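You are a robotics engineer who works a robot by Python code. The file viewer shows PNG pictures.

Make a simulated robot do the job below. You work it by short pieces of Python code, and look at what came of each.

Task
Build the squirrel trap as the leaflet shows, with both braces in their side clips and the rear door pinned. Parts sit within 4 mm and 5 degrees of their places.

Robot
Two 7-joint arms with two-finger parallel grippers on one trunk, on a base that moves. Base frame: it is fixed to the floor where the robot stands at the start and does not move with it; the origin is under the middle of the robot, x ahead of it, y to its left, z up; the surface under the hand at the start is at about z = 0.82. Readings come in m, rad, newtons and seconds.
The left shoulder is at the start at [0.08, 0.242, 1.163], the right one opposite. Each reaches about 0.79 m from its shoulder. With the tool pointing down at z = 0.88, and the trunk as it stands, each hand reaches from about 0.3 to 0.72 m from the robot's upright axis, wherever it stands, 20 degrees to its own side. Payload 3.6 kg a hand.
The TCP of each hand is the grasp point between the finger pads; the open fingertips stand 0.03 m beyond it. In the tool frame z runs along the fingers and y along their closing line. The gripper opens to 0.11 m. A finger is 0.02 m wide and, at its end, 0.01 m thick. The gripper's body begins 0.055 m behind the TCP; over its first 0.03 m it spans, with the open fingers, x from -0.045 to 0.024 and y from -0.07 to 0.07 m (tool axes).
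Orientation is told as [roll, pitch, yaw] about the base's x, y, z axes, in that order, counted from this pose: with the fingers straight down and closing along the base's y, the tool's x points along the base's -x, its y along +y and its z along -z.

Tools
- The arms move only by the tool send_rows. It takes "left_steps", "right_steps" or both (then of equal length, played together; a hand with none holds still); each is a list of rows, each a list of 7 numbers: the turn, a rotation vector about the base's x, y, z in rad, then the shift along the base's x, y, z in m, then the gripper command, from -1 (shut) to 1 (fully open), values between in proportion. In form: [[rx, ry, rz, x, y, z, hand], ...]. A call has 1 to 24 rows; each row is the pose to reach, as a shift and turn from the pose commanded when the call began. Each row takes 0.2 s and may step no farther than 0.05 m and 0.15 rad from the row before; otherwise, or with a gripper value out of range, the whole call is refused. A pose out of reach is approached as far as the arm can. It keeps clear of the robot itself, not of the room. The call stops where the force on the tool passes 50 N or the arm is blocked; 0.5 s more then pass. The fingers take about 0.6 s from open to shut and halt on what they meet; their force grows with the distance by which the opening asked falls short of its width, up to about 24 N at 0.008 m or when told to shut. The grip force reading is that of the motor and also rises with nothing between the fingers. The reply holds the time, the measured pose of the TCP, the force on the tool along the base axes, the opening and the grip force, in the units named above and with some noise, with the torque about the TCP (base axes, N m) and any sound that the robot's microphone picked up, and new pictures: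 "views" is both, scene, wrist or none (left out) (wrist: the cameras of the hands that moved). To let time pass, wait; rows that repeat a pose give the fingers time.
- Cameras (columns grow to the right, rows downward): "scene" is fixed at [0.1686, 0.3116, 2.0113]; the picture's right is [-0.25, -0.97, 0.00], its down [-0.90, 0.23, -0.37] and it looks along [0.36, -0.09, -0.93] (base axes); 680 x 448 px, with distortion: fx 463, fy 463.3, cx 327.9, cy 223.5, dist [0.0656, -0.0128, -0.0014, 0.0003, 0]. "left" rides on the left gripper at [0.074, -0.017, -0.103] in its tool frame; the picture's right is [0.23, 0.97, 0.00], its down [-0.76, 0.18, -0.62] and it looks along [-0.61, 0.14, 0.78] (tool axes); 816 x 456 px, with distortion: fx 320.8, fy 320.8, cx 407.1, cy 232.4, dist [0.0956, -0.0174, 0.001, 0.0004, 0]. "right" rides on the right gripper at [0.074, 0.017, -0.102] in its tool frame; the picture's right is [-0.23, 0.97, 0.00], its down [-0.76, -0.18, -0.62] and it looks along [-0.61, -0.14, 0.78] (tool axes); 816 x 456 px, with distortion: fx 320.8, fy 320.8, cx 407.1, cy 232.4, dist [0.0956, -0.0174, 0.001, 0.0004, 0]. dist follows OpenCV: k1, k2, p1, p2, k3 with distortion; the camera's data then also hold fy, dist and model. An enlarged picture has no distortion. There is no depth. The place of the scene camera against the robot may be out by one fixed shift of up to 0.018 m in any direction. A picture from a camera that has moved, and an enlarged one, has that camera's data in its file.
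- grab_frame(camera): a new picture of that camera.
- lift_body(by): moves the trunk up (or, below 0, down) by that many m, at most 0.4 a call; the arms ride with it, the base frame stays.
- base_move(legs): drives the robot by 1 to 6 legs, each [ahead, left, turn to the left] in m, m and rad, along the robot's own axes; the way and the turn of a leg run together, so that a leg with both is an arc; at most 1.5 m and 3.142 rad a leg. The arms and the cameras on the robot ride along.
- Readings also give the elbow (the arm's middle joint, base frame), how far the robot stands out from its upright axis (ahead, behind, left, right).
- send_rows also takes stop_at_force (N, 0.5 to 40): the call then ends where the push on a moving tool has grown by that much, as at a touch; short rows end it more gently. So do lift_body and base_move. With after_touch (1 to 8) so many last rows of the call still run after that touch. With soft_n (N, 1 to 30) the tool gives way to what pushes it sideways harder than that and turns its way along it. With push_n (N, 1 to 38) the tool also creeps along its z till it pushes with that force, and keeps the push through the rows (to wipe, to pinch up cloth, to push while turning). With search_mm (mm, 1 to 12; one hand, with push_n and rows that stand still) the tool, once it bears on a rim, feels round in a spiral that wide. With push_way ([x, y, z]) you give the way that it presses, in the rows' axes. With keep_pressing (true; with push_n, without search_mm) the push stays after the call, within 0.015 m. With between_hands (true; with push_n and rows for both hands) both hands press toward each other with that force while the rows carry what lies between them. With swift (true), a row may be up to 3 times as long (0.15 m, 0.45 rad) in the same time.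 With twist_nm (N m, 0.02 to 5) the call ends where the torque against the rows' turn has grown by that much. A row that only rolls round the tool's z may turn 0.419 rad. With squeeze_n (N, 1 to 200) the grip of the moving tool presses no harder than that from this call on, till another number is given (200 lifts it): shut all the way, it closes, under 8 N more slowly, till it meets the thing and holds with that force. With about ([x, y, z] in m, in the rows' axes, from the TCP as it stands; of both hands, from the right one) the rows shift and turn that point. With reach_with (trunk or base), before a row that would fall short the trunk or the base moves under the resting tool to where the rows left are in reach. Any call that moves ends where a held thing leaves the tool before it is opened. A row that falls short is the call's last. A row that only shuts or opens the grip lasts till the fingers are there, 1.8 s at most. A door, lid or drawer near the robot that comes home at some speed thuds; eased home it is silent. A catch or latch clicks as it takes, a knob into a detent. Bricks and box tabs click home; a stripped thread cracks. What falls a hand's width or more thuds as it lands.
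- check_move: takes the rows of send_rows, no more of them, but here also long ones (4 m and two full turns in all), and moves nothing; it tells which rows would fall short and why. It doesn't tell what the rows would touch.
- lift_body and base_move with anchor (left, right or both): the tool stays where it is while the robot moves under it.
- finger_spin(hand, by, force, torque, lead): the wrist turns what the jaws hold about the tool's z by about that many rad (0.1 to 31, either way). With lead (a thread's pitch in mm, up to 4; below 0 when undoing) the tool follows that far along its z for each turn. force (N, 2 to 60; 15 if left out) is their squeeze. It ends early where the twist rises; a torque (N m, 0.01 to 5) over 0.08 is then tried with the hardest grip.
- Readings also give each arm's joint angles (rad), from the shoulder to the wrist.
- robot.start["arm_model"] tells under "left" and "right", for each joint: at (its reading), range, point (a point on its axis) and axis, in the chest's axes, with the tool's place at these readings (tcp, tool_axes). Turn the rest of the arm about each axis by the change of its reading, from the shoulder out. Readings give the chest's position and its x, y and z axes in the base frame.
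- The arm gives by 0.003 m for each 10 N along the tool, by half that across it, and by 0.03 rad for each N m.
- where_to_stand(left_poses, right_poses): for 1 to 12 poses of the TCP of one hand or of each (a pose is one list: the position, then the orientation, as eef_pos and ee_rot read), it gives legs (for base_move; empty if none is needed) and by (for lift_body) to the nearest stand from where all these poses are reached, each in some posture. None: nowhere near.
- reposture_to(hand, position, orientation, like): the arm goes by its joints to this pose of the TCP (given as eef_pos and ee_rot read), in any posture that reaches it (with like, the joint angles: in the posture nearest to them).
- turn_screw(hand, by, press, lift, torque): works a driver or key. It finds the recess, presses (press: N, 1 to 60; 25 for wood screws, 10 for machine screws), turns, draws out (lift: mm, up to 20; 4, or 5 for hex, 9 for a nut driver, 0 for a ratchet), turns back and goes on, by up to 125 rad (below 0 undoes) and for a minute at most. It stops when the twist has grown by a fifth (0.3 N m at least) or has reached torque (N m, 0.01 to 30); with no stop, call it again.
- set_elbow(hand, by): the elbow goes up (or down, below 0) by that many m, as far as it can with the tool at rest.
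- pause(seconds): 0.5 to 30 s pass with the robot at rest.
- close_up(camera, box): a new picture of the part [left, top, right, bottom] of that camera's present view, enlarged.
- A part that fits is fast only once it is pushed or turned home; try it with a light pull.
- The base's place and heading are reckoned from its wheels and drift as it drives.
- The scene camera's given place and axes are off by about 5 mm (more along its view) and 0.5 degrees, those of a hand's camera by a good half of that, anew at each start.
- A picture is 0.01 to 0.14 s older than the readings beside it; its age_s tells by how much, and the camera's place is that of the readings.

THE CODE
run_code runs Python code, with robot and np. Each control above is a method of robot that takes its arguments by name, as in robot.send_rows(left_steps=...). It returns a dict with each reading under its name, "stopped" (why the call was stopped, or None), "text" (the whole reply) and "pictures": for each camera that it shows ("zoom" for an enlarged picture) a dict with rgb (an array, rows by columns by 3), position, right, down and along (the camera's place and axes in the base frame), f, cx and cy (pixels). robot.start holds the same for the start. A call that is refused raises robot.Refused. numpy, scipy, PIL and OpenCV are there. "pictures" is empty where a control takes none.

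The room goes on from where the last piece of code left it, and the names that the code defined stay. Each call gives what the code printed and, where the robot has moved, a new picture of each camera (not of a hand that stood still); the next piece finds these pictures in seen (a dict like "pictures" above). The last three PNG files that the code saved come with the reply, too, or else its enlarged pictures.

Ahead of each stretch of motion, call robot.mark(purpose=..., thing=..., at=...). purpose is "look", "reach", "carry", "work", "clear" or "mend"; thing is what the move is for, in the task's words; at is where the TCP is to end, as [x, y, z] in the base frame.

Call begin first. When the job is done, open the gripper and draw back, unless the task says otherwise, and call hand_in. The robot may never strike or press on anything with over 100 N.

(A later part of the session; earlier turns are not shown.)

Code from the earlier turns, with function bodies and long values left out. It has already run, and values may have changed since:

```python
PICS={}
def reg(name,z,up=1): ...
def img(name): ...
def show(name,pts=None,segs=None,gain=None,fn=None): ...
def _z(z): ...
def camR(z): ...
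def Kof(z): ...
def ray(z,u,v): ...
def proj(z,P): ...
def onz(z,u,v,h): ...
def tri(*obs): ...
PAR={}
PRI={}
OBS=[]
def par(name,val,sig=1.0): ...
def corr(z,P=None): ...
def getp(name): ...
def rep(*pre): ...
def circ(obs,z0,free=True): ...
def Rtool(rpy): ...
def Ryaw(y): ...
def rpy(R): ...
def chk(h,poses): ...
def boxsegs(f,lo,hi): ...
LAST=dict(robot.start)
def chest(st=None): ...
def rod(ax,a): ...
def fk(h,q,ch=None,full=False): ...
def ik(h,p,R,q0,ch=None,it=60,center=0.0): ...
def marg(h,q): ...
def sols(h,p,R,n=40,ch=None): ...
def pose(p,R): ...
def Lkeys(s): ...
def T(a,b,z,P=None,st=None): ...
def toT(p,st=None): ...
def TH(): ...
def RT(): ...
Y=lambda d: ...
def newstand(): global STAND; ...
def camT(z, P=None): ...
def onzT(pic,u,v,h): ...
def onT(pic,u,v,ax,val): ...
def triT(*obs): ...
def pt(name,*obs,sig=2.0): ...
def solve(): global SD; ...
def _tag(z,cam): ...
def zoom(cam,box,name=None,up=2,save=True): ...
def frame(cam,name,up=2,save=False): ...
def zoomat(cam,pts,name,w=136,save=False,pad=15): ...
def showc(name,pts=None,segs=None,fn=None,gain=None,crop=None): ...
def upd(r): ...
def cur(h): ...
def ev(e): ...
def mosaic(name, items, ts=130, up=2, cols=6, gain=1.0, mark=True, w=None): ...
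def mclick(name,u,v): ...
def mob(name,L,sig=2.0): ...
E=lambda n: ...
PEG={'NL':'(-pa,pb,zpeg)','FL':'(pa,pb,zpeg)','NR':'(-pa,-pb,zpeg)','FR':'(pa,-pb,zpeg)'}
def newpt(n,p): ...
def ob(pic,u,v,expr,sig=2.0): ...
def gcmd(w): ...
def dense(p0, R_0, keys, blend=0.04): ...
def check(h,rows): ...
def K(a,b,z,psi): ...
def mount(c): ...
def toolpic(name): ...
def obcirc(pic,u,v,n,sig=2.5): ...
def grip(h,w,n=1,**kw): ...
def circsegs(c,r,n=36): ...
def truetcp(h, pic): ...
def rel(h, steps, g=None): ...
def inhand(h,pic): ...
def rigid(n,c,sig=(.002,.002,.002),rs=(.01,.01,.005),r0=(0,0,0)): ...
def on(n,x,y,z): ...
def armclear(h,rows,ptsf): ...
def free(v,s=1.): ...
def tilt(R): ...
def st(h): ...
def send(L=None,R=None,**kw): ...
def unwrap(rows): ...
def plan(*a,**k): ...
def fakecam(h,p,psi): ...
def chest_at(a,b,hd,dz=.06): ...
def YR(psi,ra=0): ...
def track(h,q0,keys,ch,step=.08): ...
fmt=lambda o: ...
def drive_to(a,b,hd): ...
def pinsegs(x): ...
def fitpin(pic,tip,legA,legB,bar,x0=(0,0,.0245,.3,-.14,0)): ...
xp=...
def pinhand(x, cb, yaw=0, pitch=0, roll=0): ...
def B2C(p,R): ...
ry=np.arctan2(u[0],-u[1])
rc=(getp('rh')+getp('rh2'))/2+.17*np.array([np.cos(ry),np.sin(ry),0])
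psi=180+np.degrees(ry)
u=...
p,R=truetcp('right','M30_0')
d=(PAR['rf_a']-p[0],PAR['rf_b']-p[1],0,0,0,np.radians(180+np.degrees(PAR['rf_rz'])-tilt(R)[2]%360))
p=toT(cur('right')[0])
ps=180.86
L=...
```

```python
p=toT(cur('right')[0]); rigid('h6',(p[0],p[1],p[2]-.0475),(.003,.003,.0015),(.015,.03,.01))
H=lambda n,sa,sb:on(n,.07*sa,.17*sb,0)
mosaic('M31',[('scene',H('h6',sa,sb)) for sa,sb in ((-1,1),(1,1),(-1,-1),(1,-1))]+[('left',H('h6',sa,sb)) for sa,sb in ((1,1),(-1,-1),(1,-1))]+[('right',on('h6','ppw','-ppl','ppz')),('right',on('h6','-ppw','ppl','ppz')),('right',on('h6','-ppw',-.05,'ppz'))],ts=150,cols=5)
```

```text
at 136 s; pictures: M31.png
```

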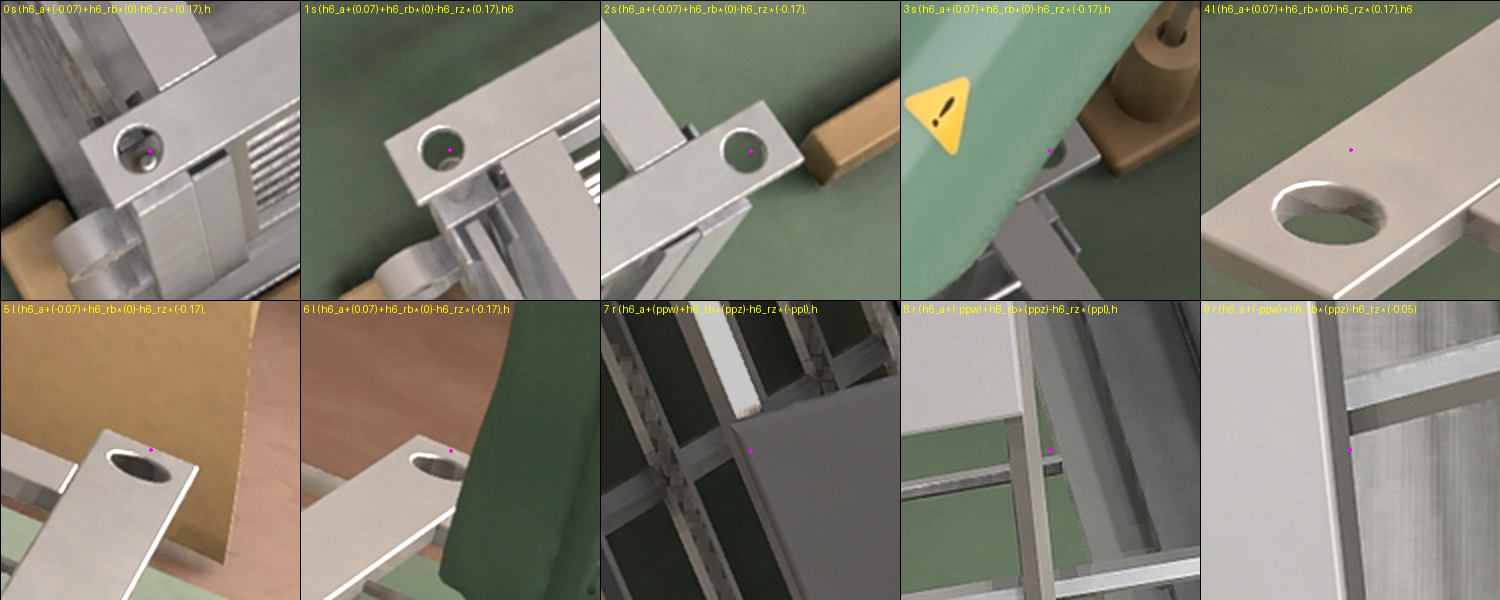

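```python
mob('M31',[(138,149),(442,149),(743,150),(1329,213),(139,466),(438,466),(147,162,PEG['NL'])],2.5)
mob('M31',[(733,426),(1021,414),(1331,450,on('h6','-ppw',free(-.05),'ppz'))],4)
solve(); rep('h6'); print([ev(H('h6',sa,sb)).round(4) for sa in(-1,1) for sb in(-1,1)]); p,R=truetcp('right','M31_7'); print(p,tilt(R))
```

```text
rms (sigma units) 0.52
h6_a=0.3±0.3; h6_b=0.3±0.3; h6_z=995.2±0.5; h6_ra=-12.8±1.7; h6_rb=-0.2±3.2; h6_rz=-2.8±1.2
[array([-0.0702, -0.1695,  0.9974]), array([-0.0692,  0.1705,  0.9931]), array([ 0.0698, -0.1699,  0.9974]), array([0.0708, 0.1701, 0.9931])]
[0.0005 0.0005 1.0438] [-0.1  -0.24 89.88]
at 136 s; pictures: none, as the robot has not moved
```

```python
r=send(R=rel('right',[(-.0003,-.0008,z,.011,0,.0025) for z in (-.002,-.006,-.01,-.015,-.02,-.024,-.028,-.032)]),stop_at_force=8)
mosaic('M32',[('scene',PEG[k]) for k in ('NL','FL','NR')]+[('left',PEG[k]) for k in ('FL','NR','FR')],ts=130,cols=6,mark=False)
```

```text
right T [-0.0003 -0.0013  1.018 ] ra,rb,psi [ 0.17 -0.52 89.89] F [ 0.6 -1.5 -3.5] M [-0.09  0.02 -0.01] open 0.0056 gf 23.9 q [ 1.71  0.41 -1.65  1.92 -2.15  1.81  2.98]
  | stopped in row 8 (right hand): the force on the tool changed by as much as was asked; the commanded pose now lies on the row's line, as far along as the tool got
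at 138 s; pictures: scene, right, M32.png
```

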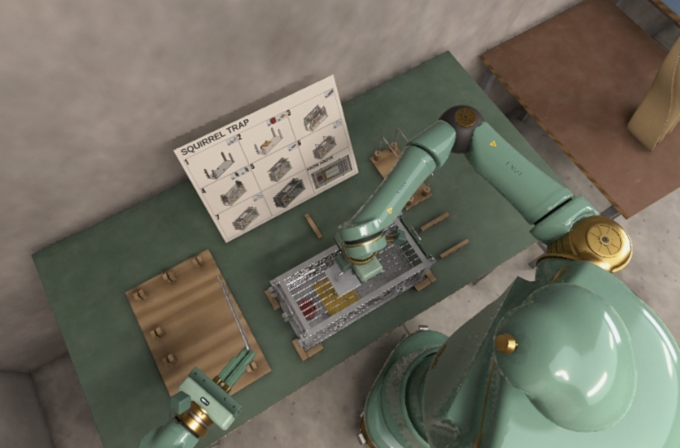

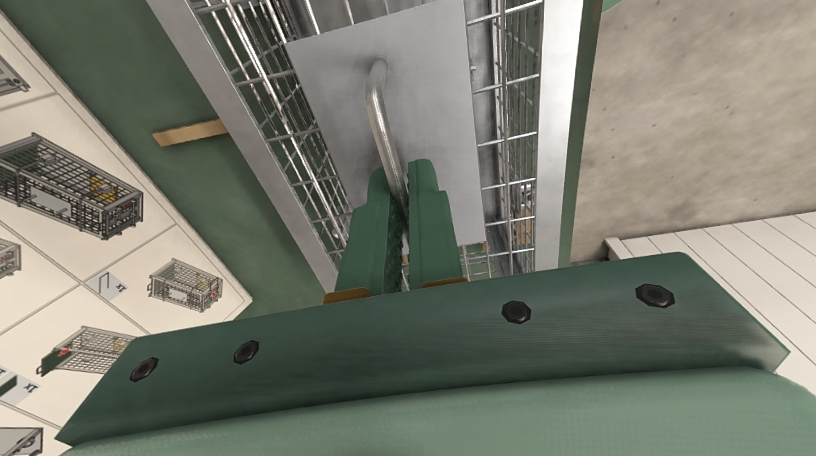

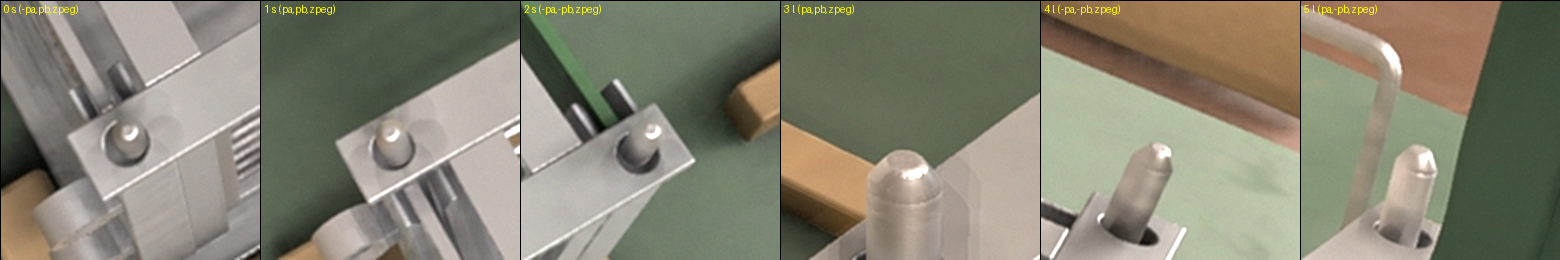

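```python
robot.mark(purpose='clear',thing='roof',at=list(T(0,0,1.09)))
r=grip('right',.024)
p=toT(cur('right')[0]); ab=(PAR['sLn_a']+PAR['sLf_a'])/2; print(ab)
L=plan('right',[K(p[0],p[1],1.045,90),K(p[0]+.005,p[1]-.005,1.085,93),K(ab,-.265,1.07,175),K(ab,-.265,1.01,179.99),K(ab,-.265,.972,179.99)],blend=[0,.02,.04,0],v=.042,w=.13)
if check('right',L):
    robot.mark(purpose='reach',thing='first brace',at=list(T(ab,-.265,.971)))
    r=send(R=L)
```

```text
right T [-0.0001 -0.0018  1.018 ] ra,rb,psi [ 0.74 -0.34 89.94] F [-0.4  0.   0.6] M [-0.02 -0.    0.  ] open 0.0236 gf 0.0 q [ 1.71  0.41 -1.65  1.92 -2.15  1.8   2.98]
0.19993402660813953
17 rows: every row is in reach
right T [ 0.1977 -0.2674  0.9681] ra,rb,psi [ -0.06   0.17 179.85] F [-0.2  0.5  0.4] M [-0.01 -0.01  0.01] open 0.0236 gf 0.1 q [ 1.84  1.12 -1.98  1.73 -2.    1.55  0.6 ]
at 142 s; pictures: scene, right
```

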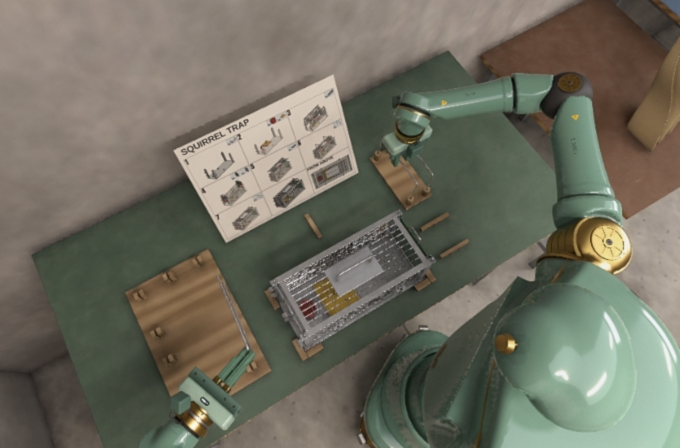

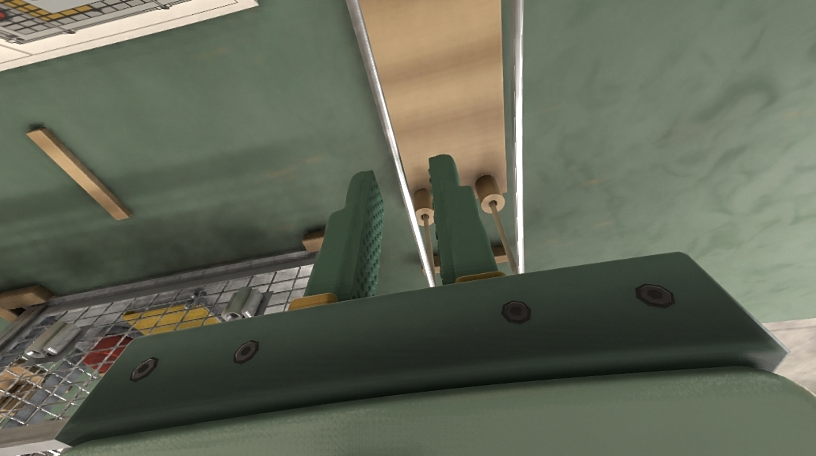

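```python
par('BW',.0815,.001); par('BH',.115,.002)
rigid('b1',(.2,-.2655,.9455),(.002,.003,.003),(.03,.003,.01),(.02,0,0)); rigid('b2',(.2,-.315,.9455),(.002,.003,.003),(.03,.003,.01),(-.02,0,0))
mosaic('M33',[('right',on('b1',.055,0,0)),('right',on('b1',-.02,0,0)),('right',on('b2',.055,0,0)),('right',on('b2',-.02,0,0)),('right',E('sLn')),('right',E('sRn')),('right',E('k1L')),('right',on('b1','-BW',0,-.04)),('scene',on('b1','-BW',0,0)),('scene',on('b2','-BW',0,0)),('left',on('b1','-BW',0,0)),('left',on('b1','BW',0,0))],ts=130,cols=6)
```

```text
out of view right (b2_a+(0.055)+b2_rb*(0)-b2_rz*(0),b2_b+(0)+b2_rz*(0.055)-b2_ra*(0),b2_z+(0)+b2_ra*(0)-b2_rb*(0.055))
at 142 s; pictures: M33.png
```

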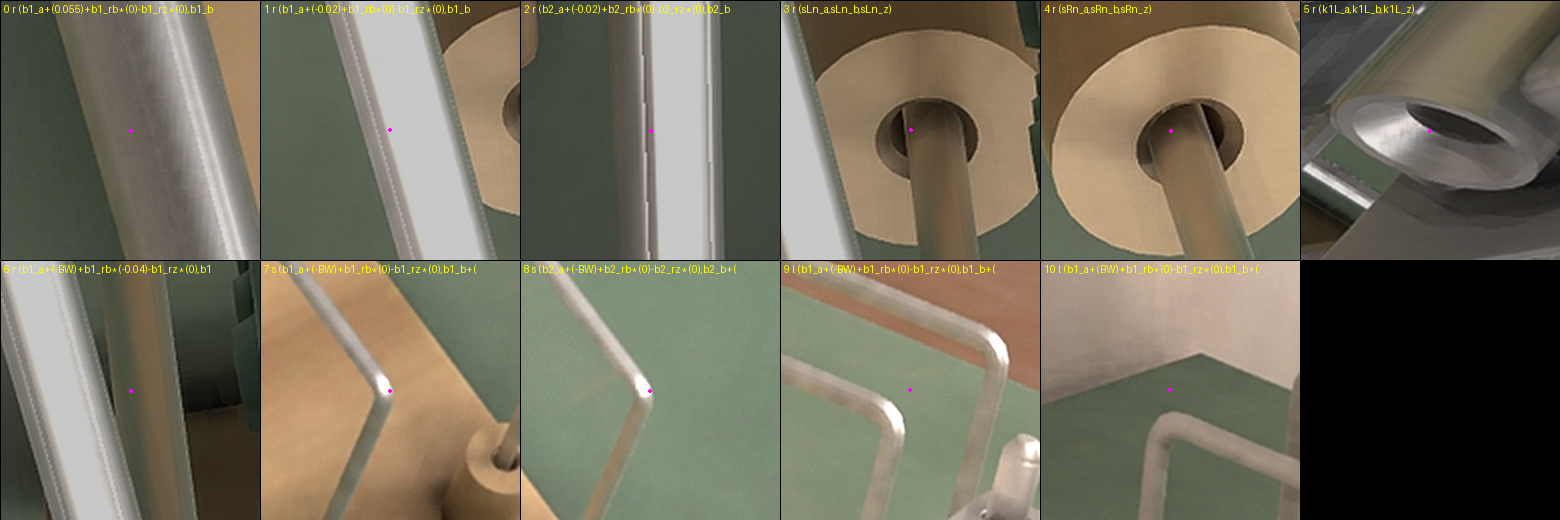

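```python
bar=lambda n,x:on(n,free(x),0,0); leg=lambda n,s,z:on(n,f'{s}*BW',0,free(z))
mob('M33',[(159,130,bar('b1',.055)),(408,130,bar('b1',-.02)),(667,130,bar('b2',-.02)),(926,139),(1189,141),(1437,142),(148,390,leg('b1',-1,-.04)),
 (330,315,bar('b1',-.065)),(356,465,leg('b1',-1,-.03)),(590,321,bar('b2',-.065)),(618,466,leg('b2',-1,-.03)),(830,386,bar('b1',-.07)),(887,480,leg('b1',-1,-.01)),(900,300,bar('b2',-.07)),(979,440,leg('b2',-1,-.02)),(1025,436,PEG['FR']),(1250,453,bar('b1',.07)),(1154,490,leg('b1',1,-.01))],3)
for n,L_ in (('b1',[(430,200,bar('b1',.07)),(378,230,leg('b1',1,-.04))]),('b2',[(580,131,bar('b2',.07)),(524,155,leg('b2',1,-.04))])):
    for u,v,e in L_: ob('S5',u,v,e,3)
solve(); rep('b1','b2','BW'); p,R=truetcp('right','M33_0'); print(p,tilt(R)); print('bar in tool',R.T@(getp('b1')-p))
```

```text
rms (sigma units) 0.51
  big ('L0t', 1461, 722, '(fgx,.05485+fgd,fgz)') [-4.7 -3.5]
BW=81.6±0.3; b1_a=199.6±0.5; b1_b=-265.3±0.3; b1_z=943.9±0.5; b1_ra=13.6±7.1; b1_rb=0.2±2.5; b1_rz=-0.5±2.1; b2_a=200.0±0.7; b2_b=-314.9±0.4; b2_z=944.2±0.7; b2_ra=-27.9±23.6; b2_rb=0.2±3.0; b2_rz=-0.8±6.0
[ 0.1975 -0.2657  0.9688] [ -0.15   0.09 179.82]
bar in tool [ 0.0022 -0.0005  0.0249]
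at 142 s; pictures: none, as the robot has not moved
```

```python
d=(.002,.0004,.0005,0,0,.003)
robot.mark(purpose='reach',thing='first brace',at=list(T(.1996,-.2653,.969)))
r=send(R=rel('right',[d],g=gcmd(.018))+rel('right',[d],g=gcmd(.011))+rel('right',[d],g=-1)*3)
assert .0015<LAST['right_opening']<.005
p=toT(cur('right')[0])
L=plan('right',[K(p[0],p[1],1.015,180),K(p[0],p[1],1.06,180),K(.15,-.17,1.175,180),K(0,.089,1.175,180),K(0,.089,1.122,180)],blend=[0,.02,.04,.025],v=.036)
if len(L)<=24 and check('right',L):
    robot.mark(purpose='carry',thing='first brace',at=list(T(0,.089,1.0)))
    r=send(R=L)
    p=toT(cur('right')[0]); rigid('h7',(p[0],p[1],p[2]-.0255),(.002,.002,.0015),(.04,.015,.01))
    tip=lambda n,s:on(n,f'{s}*BW',0,'-BH')
    mosaic('M34',[('scene',tip('h7',-1)),('scene',on('h7','-BW',0,0)),('scene',tip('h7',1)),('left',tip('h7',1)),('left',tip('h7',-1)),('left',on('h7','BW',0,-.05)),('right',tip('h7',-1)),('right',on('h7',.055,0,0)),('left',PEG['FL']),('right',E('k2L'))],ts=150,cols=5)
```

```text
right T [ 0.201  -0.2637  0.9699] ra,rb,psi [  -0.06    0.11 -179.62] F [ 0.6 -0.4 -0.5] M [-0.04  0.01 -0.01] open 0.0025 gf 23.8 q [ 1.84  1.11 -1.97  1.71 -1.99  1.55  0.58]
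18 rows: every row is in reach
right T [-0.0022  0.0907  1.1246] ra,rb,psi [  0.11  -0.06 179.98] F [0.4 0.8 0. ] M [ 0.03 -0.02  0.  ] open 0.0025 gf 24.1 q [ 2.    0.11 -1.67  1.5  -1.85  1.86  1.24]
at 147 s; pictures: scene, right, M34.png
```

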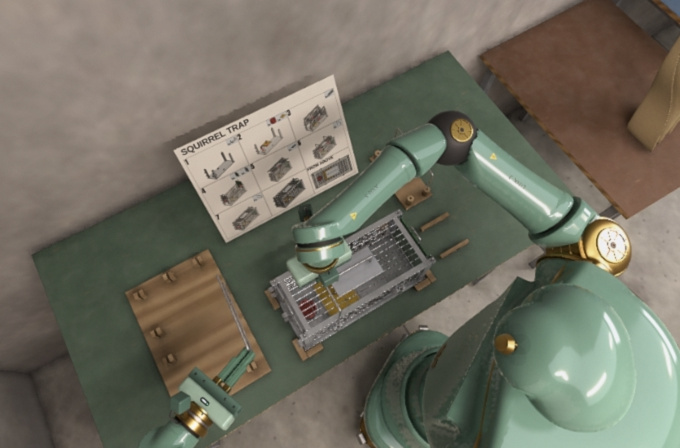

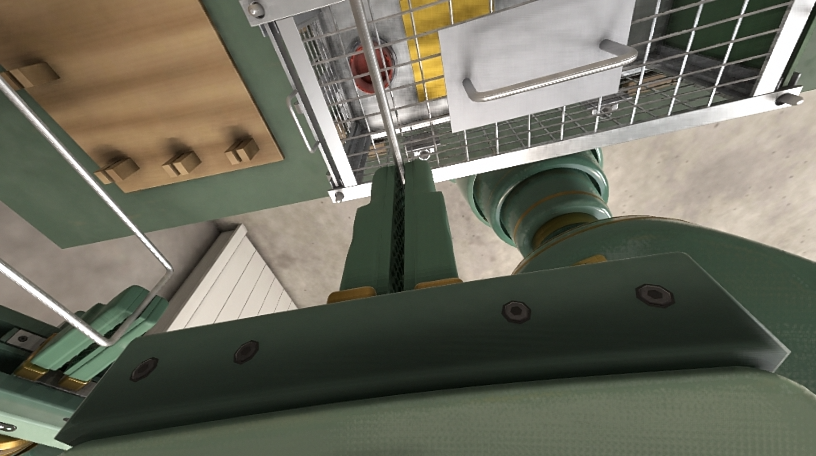

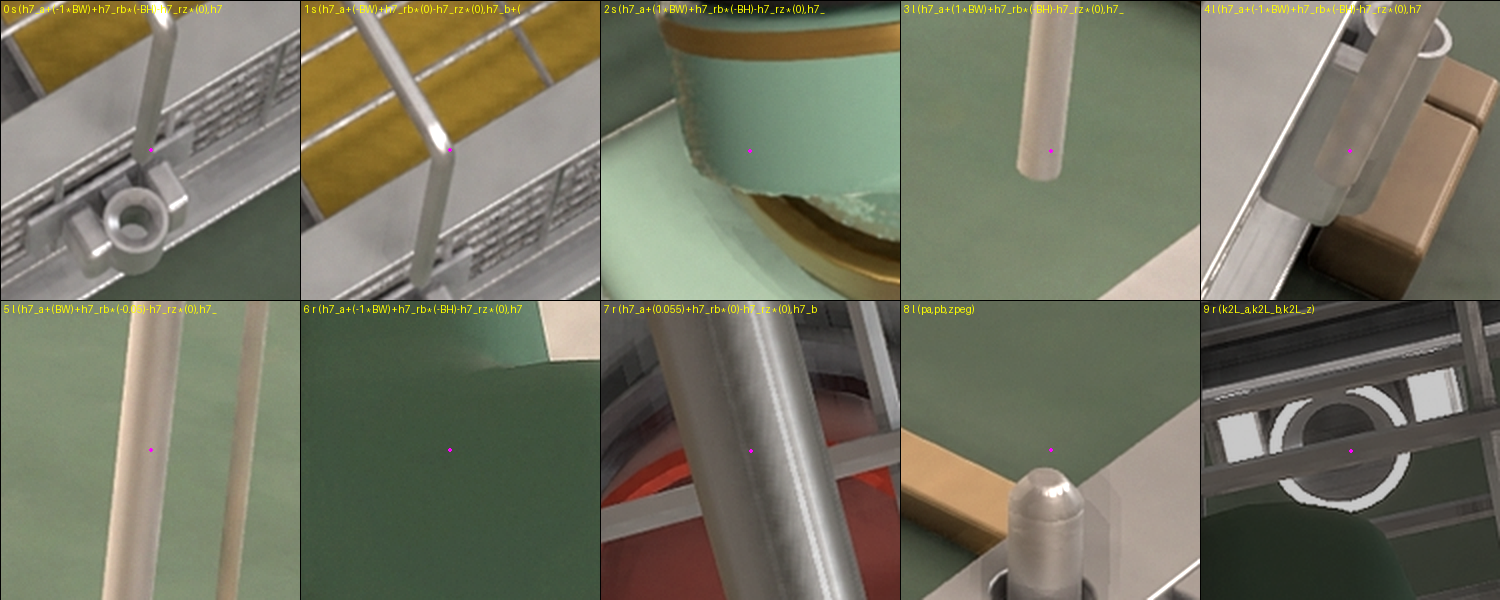

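```python
PRI['BH']=(.115,.003)
mob('M34',[(141,160),(400,80,bar('h7',-.065)),(430,230,leg('h7',-1,-.07)),(135,219,E('k2L')),(1039,172),(1337,176),(143,450,leg('h7',1,-.05)),(759,450,bar('h7',.055)),(1045,478),(1340,448)],3)
mosaic('M35',[('left',PEG['NR']),('left','(eai,eb,ez1)'),('right',PEG['NL']),('right',PEG['FL']),('right',PEG['NR']),('left',E('k2L'))],ts=130,cols=6)
```

```text
at 147 s; pictures: M35.png
```

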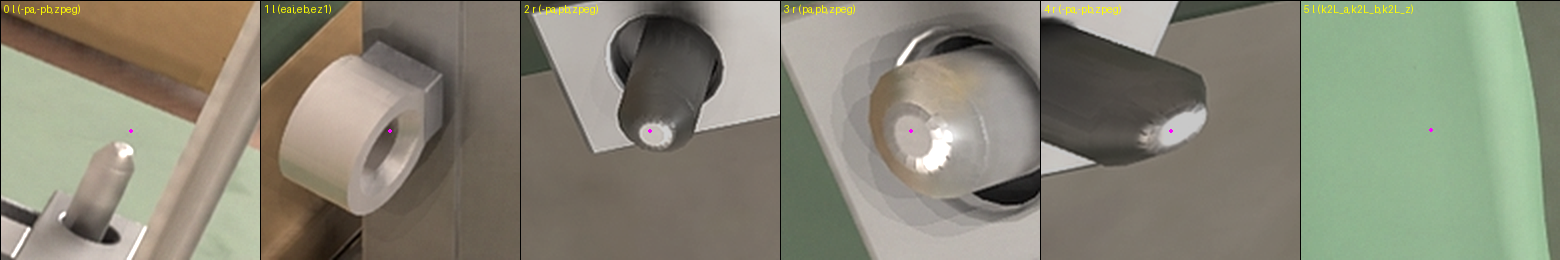

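```python
mob('M35',[(122,147),(387,150),(655,134),(912,132),(1181,127)],3); solve(); rep('h7','BW','BH')
for s,k in ((-1,'k2L'),(1,'k1L')): print(ev(tip('h7',s)),getp(k))
p,R=truetcp('right','M35_2'); print(p,tilt(R),R.T@(getp('h7')-p))
```

```text
rms (sigma units) 0.51
  big ('L0t', 1461, 722, '(fgx,.05485+fgd,fgz)') [-4.9 -3.5]
BW=81.7±0.2; BH=114.3±1.3; h7_a=-2.1±0.4; h7_b=91.0±0.3; h7_z=1098.8±1.2; h7_ra=12.1±5.3; h7_rb=0.6±2.9; h7_rz=-7.4±3.6
[-0.0838  0.093   0.9846] [-0.0823  0.0901  0.8977]
[0.0795 0.0918 0.9845] [0.0824 0.0881 0.8982]
[-0.0024  0.0913  1.1239] [  0.07  -0.13 179.81] [0.0003 0.0003 0.025 ]
at 147 s; pictures: none, as the robot has not moved
```

```python
zs=[0,-.005,-.012,-.04,-.07,-.082,-.09,-.10,-.11,-.118,-.124,-.129]
r=send(R=rel('right',[(.0022,-.0019,z,-.010,0,-.004) for z in zs]),stop_at_force=6)
mosaic('M36',[('scene',E('k2L')),('right',E('k2L')),('left',(.0817,.088,.97)),('left',(-.0817,.09,.97))],ts=190,cols=4,mark=False)
```

```text
right T [0.002  0.0868 0.9988] ra,rb,psi [ -0.52  -0.29 179.96] F [-0.2  0.2 -0.6] M [ 0.02  0.04 -0.05] open 0.0025 gf 24.2 q [ 1.77  0.11 -1.78  1.54 -1.98  1.66  1.37]
  | stopped in row 12 (right hand): the force on the tool changed by as much as was asked; the commanded pose now lies on the row's line, as far along as the tool got
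at 154 s; pictures: scene, right, M36.png
```

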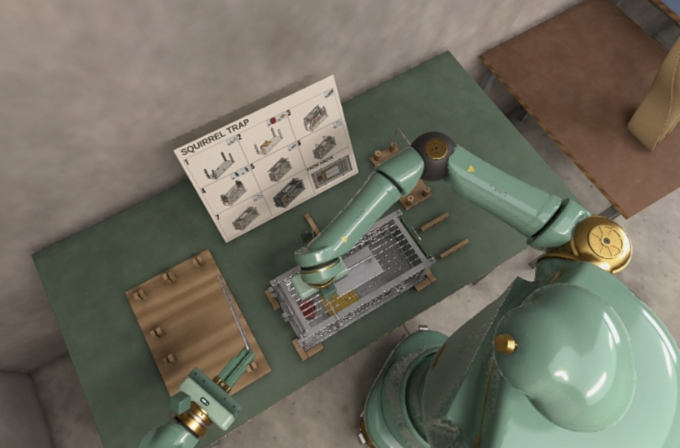

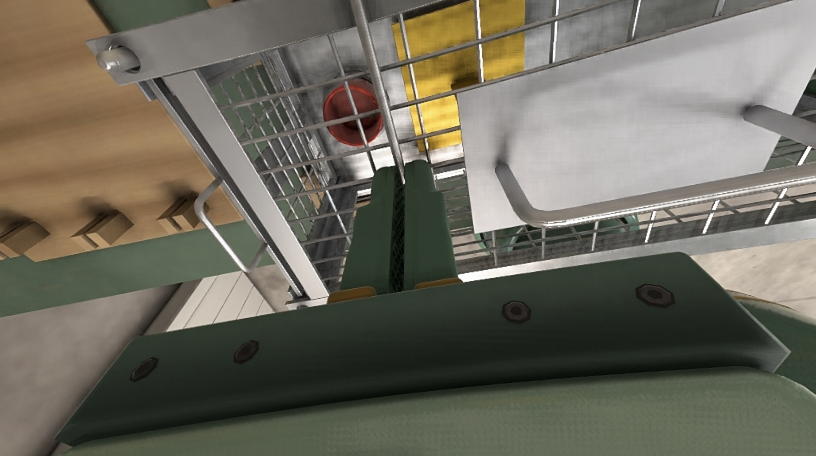

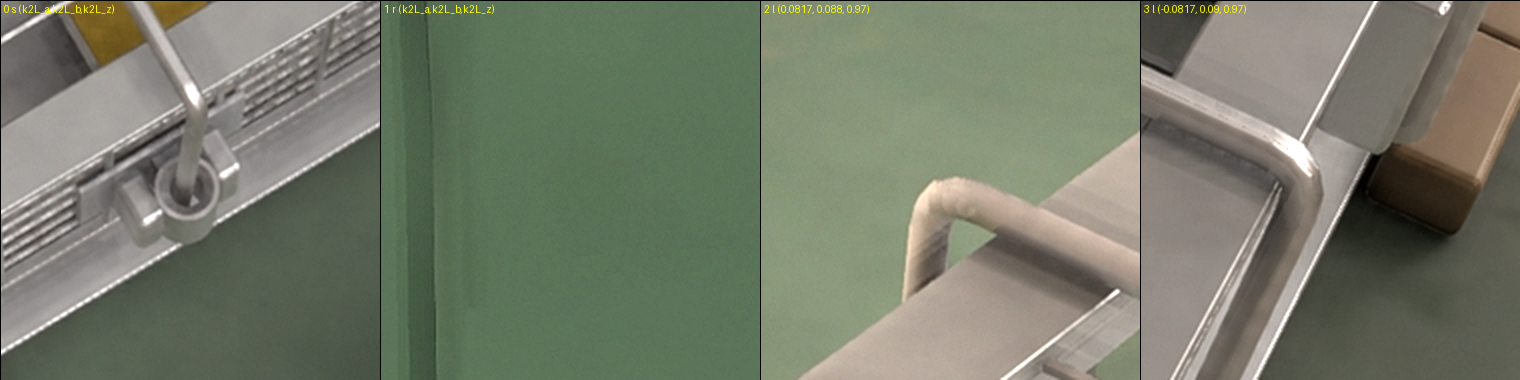

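```python
robot.mark(purpose='clear',thing='first brace',at=list(T(0,.089,1.06)))
r=grip('right',.022)
mosaic('M37',[('left',(.0817,.088,.97)),('left',(-.0817,.09,.97)),('right',(.065,.088,.972))],ts=190,cols=4,mark=False)
```

```text
right T [0.0021 0.0864 0.9986] ra,rb,psi [ -0.52  -0.23 179.84] F [0.3 1.5 0.4] M [ 0.01 -0.   -0.01] open 0.0221 gf 0.0 q [ 1.77  0.11 -1.78  1.54 -1.98  1.66  1.37]
at 154 s; pictures: scene, right, M37.png
```

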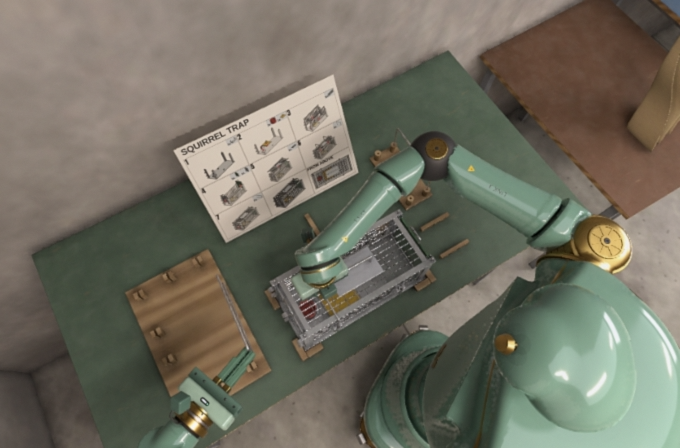

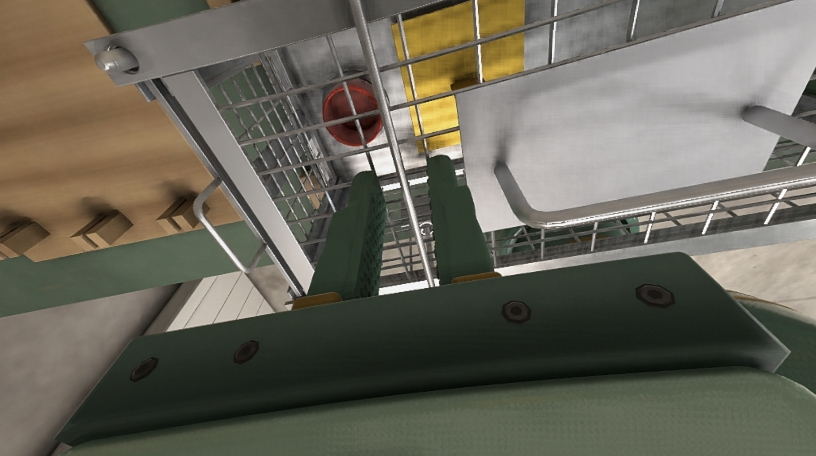

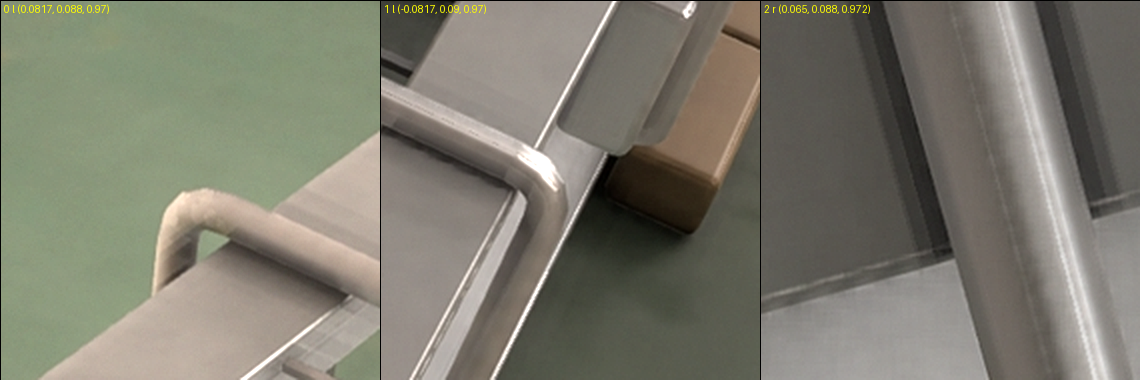

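```python
p=toT(cur('right')[0])
L=plan('right',[K(p[0],p[1],1.03,180),K(p[0]+.005,p[1]-.005,1.08,180),K(.2,-.3145,1.06,180),K(.2,-.3145,1.005,180),K(.2,-.3145,.970,180)],blend=[0,.02,.035,0],v=.042)
if check('right',L):
    robot.mark(purpose='reach',thing='second brace',at=list(T(.2,-.315,.969)))
    r=send(R=L)
    mosaic('M38',[('right',on('b2',.055,0,0)),('right',on('b2',-.02,0,0)),('right',E('sLn')),('right',E('sRn')),('right',on('b2','-BW',0,-.04)),('right',E('k1L'))],ts=130,cols=6)
```

```text
16 rows: every row is in reach
right T [ 0.2007 -0.3128  0.9691] ra,rb,psi [ -0.06   0.06 179.79] F [-0.2 -0.3  0.2] M [-0.03 -0.02 -0.03] open 0.0221 gf 0.1 q [ 1.89  1.23 -2.03  1.73 -2.    1.55  0.49]
out of view right (k1L_a,k1L_b,k1L_z)
at 158 s; pictures: scene, right, M38.png
```

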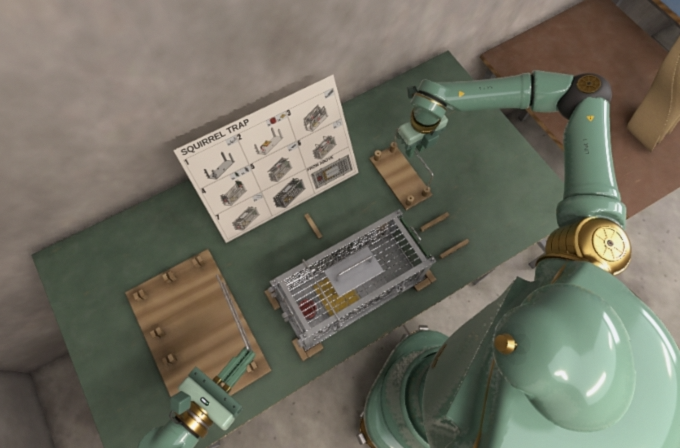

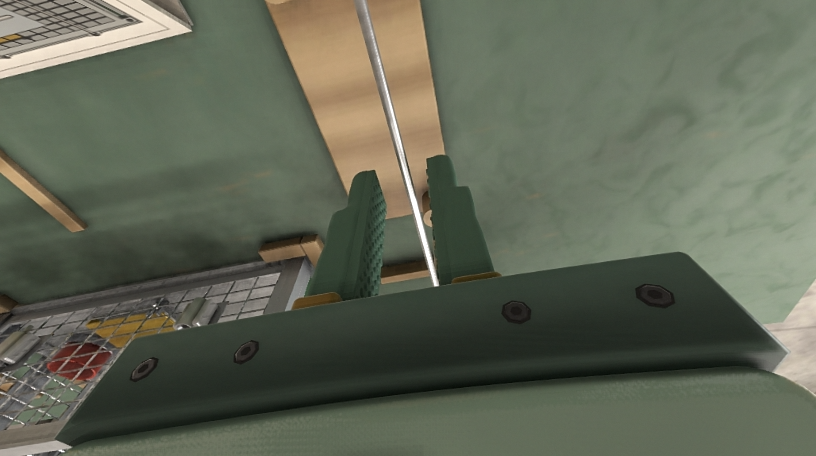

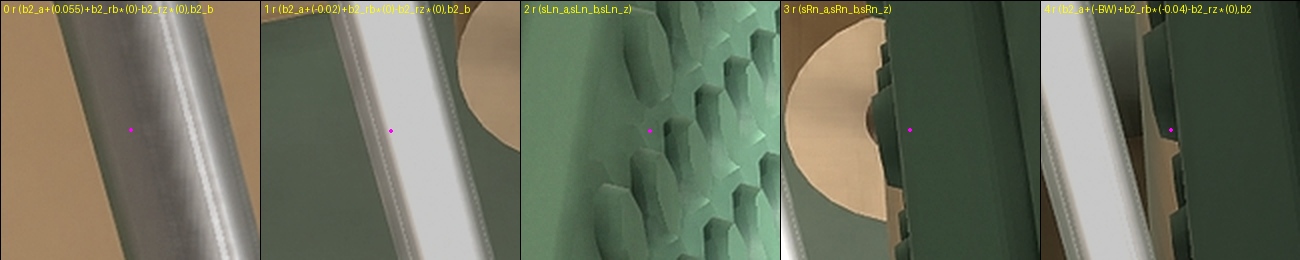

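```python
mob('M38',[(159,130,bar('b2',.055)),(408,130,bar('b2',-.02))],3); solve(); p,R=truetcp('right','M38_0'); print(p,getp('b2'))
zoom('right',[0,290,136,400],'a')
d=(PAR['b2_a']-p[0],PAR['b2_b']-p[1],.9692-p[2],0,0,.003); print(d)
r=send(R=rel('right',[d],g=gcmd(.018))+rel('right',[d],g=gcmd(.011))+rel('right',[d],g=-1)*3)
assert .0015<LAST['right_opening']<.005
p=toT(cur('right')[0])
L=plan('right',[K(p[0],p[1],1.015,180),K(p[0],p[1],1.06,180),K(.15,-.25,1.165,180),K(0.001,-.0905,1.165,180),K(0.001,-.0905,1.122,180)],blend=[0,.02,.04,.025],v=.036)
if len(L)<=24 and check('right',L):
    robot.mark(purpose='carry',thing='second brace',at=list(T(0,-.09,1.0)))
    r=send(R=L)
    p=toT(cur('right')[0]); rigid('h8',(p[0],p[1],p[2]-.0255),(.002,.002,.0015),(.04,.015,.01))
    mosaic('M39',[('scene',tip('h8',-1)),('scene',on('h8','-BW',0,0)),('left',tip('h8',1)),('left',tip('h8',-1)),('left',on('h8','BW',0,-.05)),('right',on('h8',.055,0,0)),('left',PEG['FL']),('left',PEG['NR']),('right',PEG['FR']),('right',PEG['NR']),('right',PEG['NL']),('right',E('k2R'))],ts=130,cols=6)
```

```text
rms (sigma units) 0.51
  big ('L0t', 1461, 722, '(fgx,.05485+fgd,fgz)') [-4.9 -3.5]
[ 0.2014 -0.3132  0.9687] [ 0.2001 -0.3151  0.9439]
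(np.float64(-0.0012689618293011407), np.float64(-0.0018791368823514731), np.float64(0.00048589725695158403), 0, 0, 0.003)
right T [ 0.1996 -0.3141  0.9694] ra,rb,psi [ -0.06   0.06 179.9 ] F [-0.8  0.1  2. ] M [0.01 0.01 0.03] open 0.0026 gf 23.9 q [ 1.89  1.23 -2.03  1.73 -2.    1.55  0.48]
15 rows: every row is in reach
right T [ 0.001  -0.0918  1.124 ] ra,rb,psi [ -0.06   0.06 179.9 ] F [-0.5 -0.8 -0.3] M [0.01 0.01 0.  ] open 0.0026 gf 23.6 q [ 2.05  0.7  -1.66  2.15 -1.85  1.88  1.3 ]
out of view right (pa,-pb,zpeg)
at 162 s; pictures: scene, right, a.png, M39.png
```

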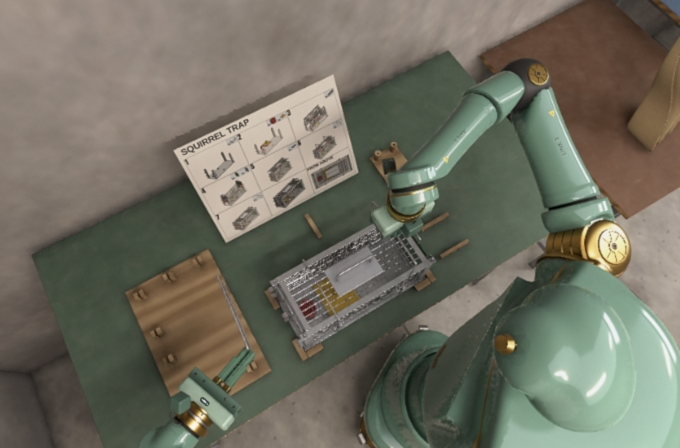

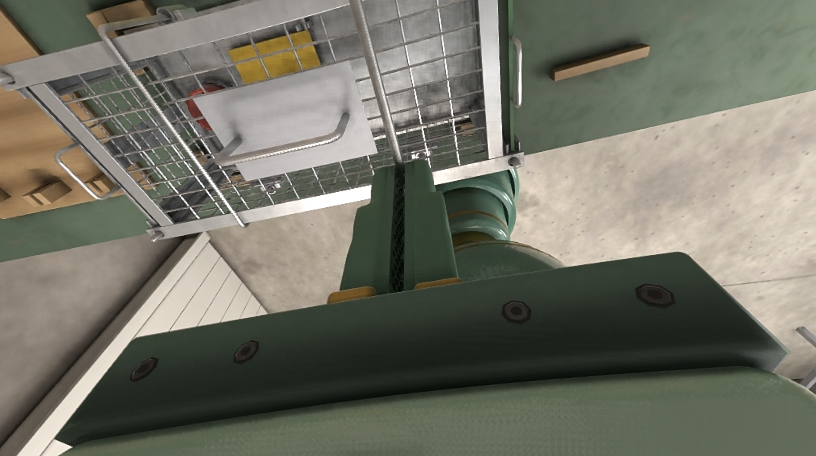

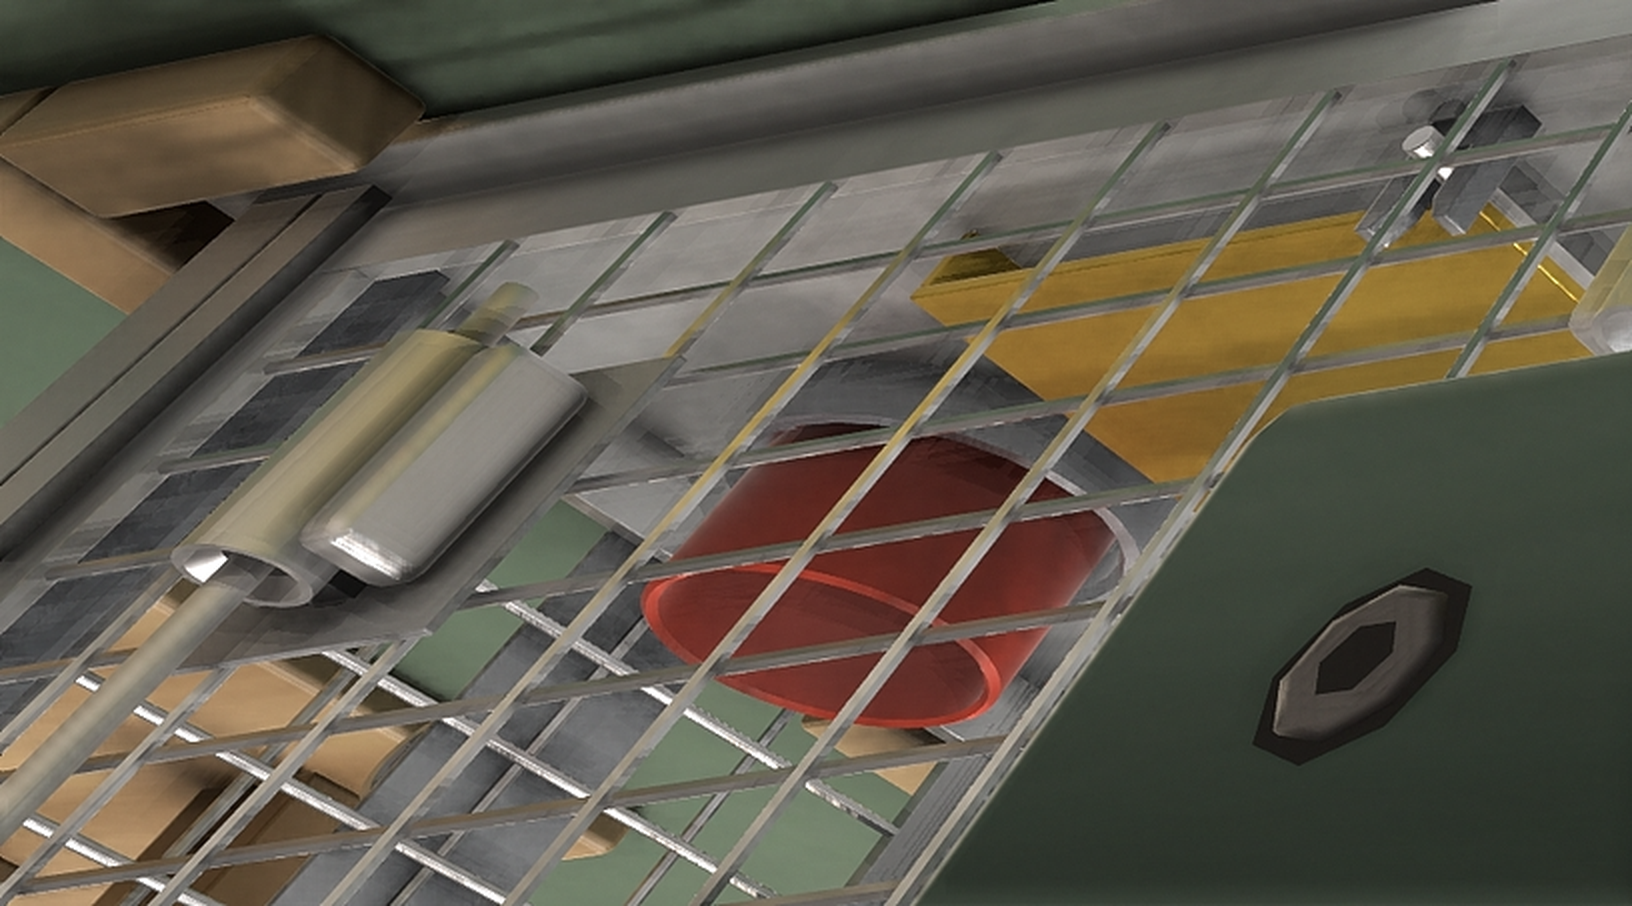

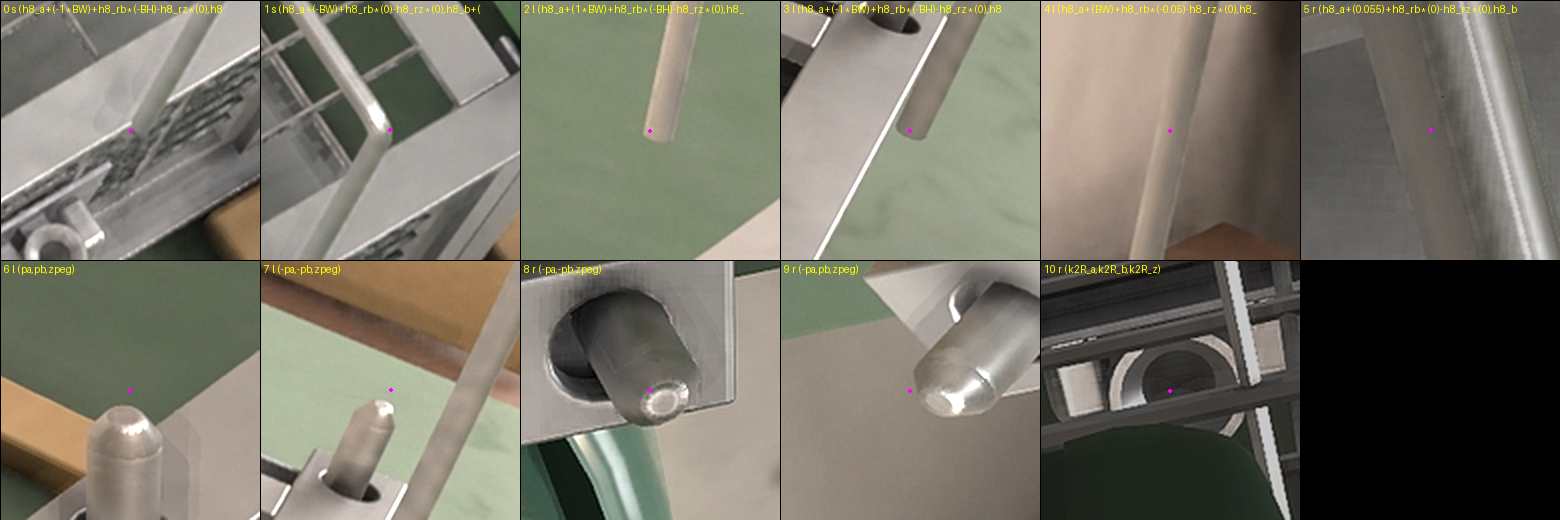

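```python
mob('M39',[(142,127),(340,66,bar('h8',-.065)),(346,200,leg('h8',-1,-.04)),(658,135),(911,132),(1172,130,leg('h8',1,-.05)),(1462,130,bar('h8',.055)),(123,415),(382,406),(663,400),(935,395),(1180,396)],3)
solve(); rep('h8')
tn,tf=ev(tip('h8',-1)),ev(tip('h8',1)); kn,kf=getp('k2R'),getp('k1R'); print(tn,kn,tf,kf)
ra=-PAR['h8_ra']*.85; rb=-PAR['h8_rb']*.7; rz=((kf-kn)[1]-(tf-tn)[1])/.163*.8; e=(kn+kf-tn-tf)/2
da=e[0]+rb*.14; db=e[1]-ra*.14; print(ra,rb,rz,da,db)
assert max(abs(da),abs(db))<.005 and abs(ra)<.05
zs=[0,-.005,-.012,-.04,-.07,-.082,-.09,-.10,-.11,-.118,-.124,-.129]
r=send(R=rel('right',[(da,db,z,ra,rb,rz) for z in zs]),stop_at_force=6)
mosaic('M40',[('scene',E('k2R')),('left',(.0817,-.091,.97)),('left',(-.0817,-.09,.97)),('left',E('k1R'))],ts=190,cols=4,mark=False)
```

```text
rms (sigma units) 0.51
  big ('L0t', 1461, 722, '(fgx,.05485+fgd,fgz)') [-5.  -3.6]
h8_a=1.0±0.4; h8_b=-91.6±0.3; h8_z=1098.8±0.9; h8_ra=-25.8±6.6; h8_rb=2.9±3.1; h8_rz=-9.6±4.5
[-0.081  -0.0937  0.9854] [-0.0824 -0.09    0.898 ] [ 0.0823 -0.0953  0.9849] [ 0.0823 -0.0912  0.8977]
0.02196498590268391 -0.0020232227532038937 0.0014824786490448287 -0.0010343425246553699 0.0008281708049705096
right T [ 0.0009 -0.09    0.9992] ra,rb,psi [   1.2    -0.05 -179.7 ] F [-0.1 -0.3 -0.1] M [ 0.04 -0.01  0.02] open 0.0026 gf 24.2 q [ 1.78  0.69 -1.8   2.2  -2.11  1.64  1.47]
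  | stopped in row 12 (right hand): the force on the tool changed by as much as was asked; the commanded pose now lies on the row's line, as far along as the tool got
at 168 s; pictures: scene, right, M40.png
```

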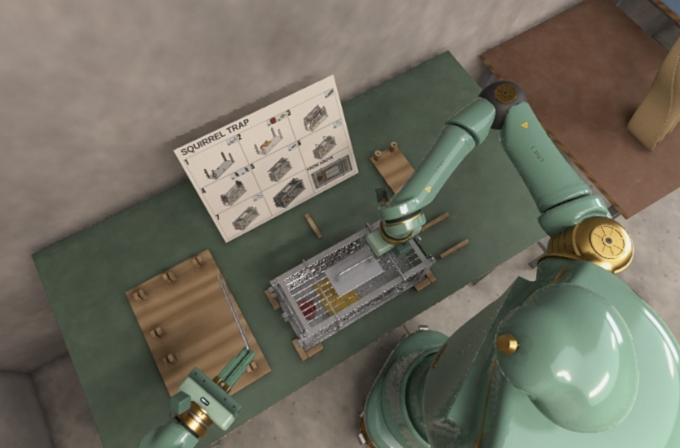

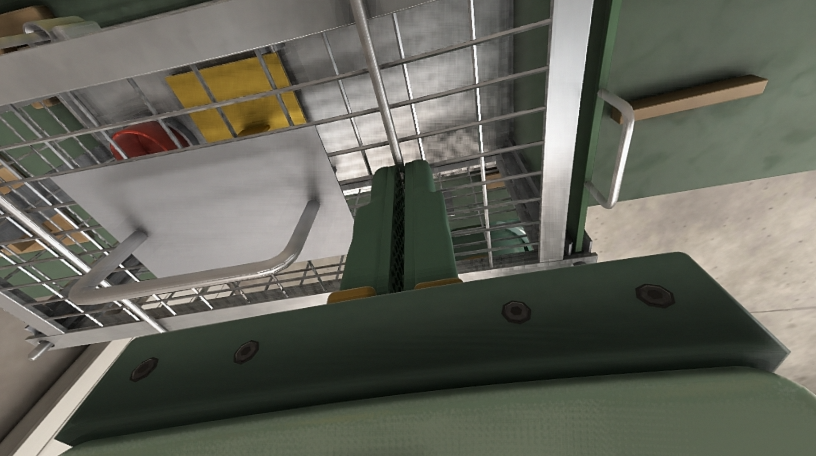

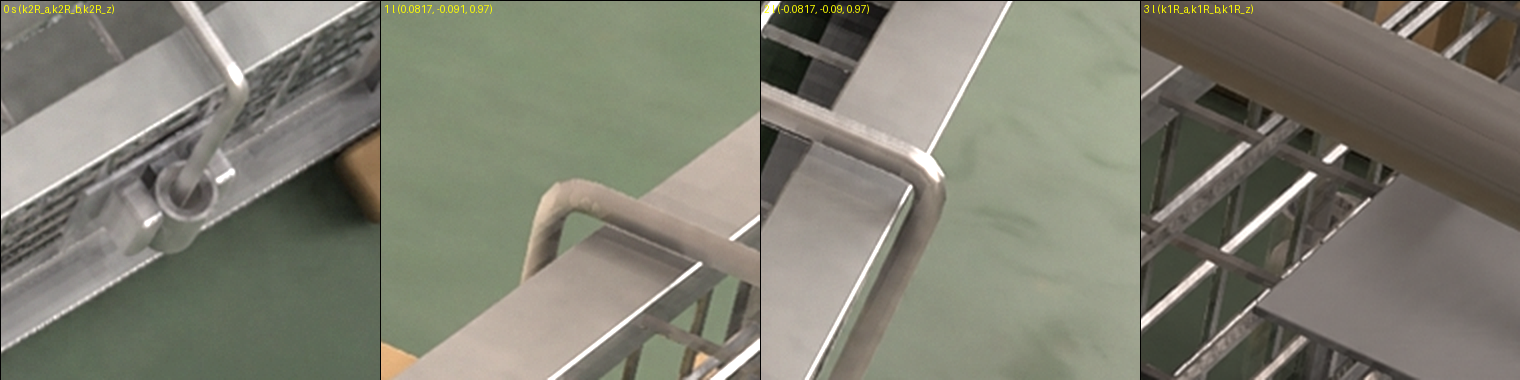

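```python
robot.mark(purpose='clear',thing='second brace',at=list(T(.06,-.13,1.13)))
r=grip('right',.022)
x0=np.array(xp); x0[3]=np.radians(26); f,M=pinsegs(x0)
p,R=cur('left'); W=lambda q:tuple(toT(p+R@q).round(4))
mosaic('M41',[('left',W(f(-.03,.1598))),('left',W(f(-.03,.09))),('left',W(f(-.03,.03))),('left',W(f(.03,.1))),('left',W(f(.03,.05))),('left',W(f(.03,.012))),('left',W(f(.02,0))),('scene',W(f(-.03,.1598))),('scene',W(f(.03,.1598))),('scene',W(f(.03,.0))),('left',(.0817,-.091,.97)),('left',(-.0817,-.09,.97))],ts=130,cols=6)
```

```text
right T [ 0.0007 -0.0901  0.9992] ra,rb,psi [   1.26    0.12 -179.65] F [0.1 1.6 1.6] M [-0.03  0.01  0.01] open 0.0217 gf 0.0 q [ 1.78  0.69 -1.8   2.2  -2.11  1.64  1.47]
at 169 s; pictures: scene, right, M41.png
```

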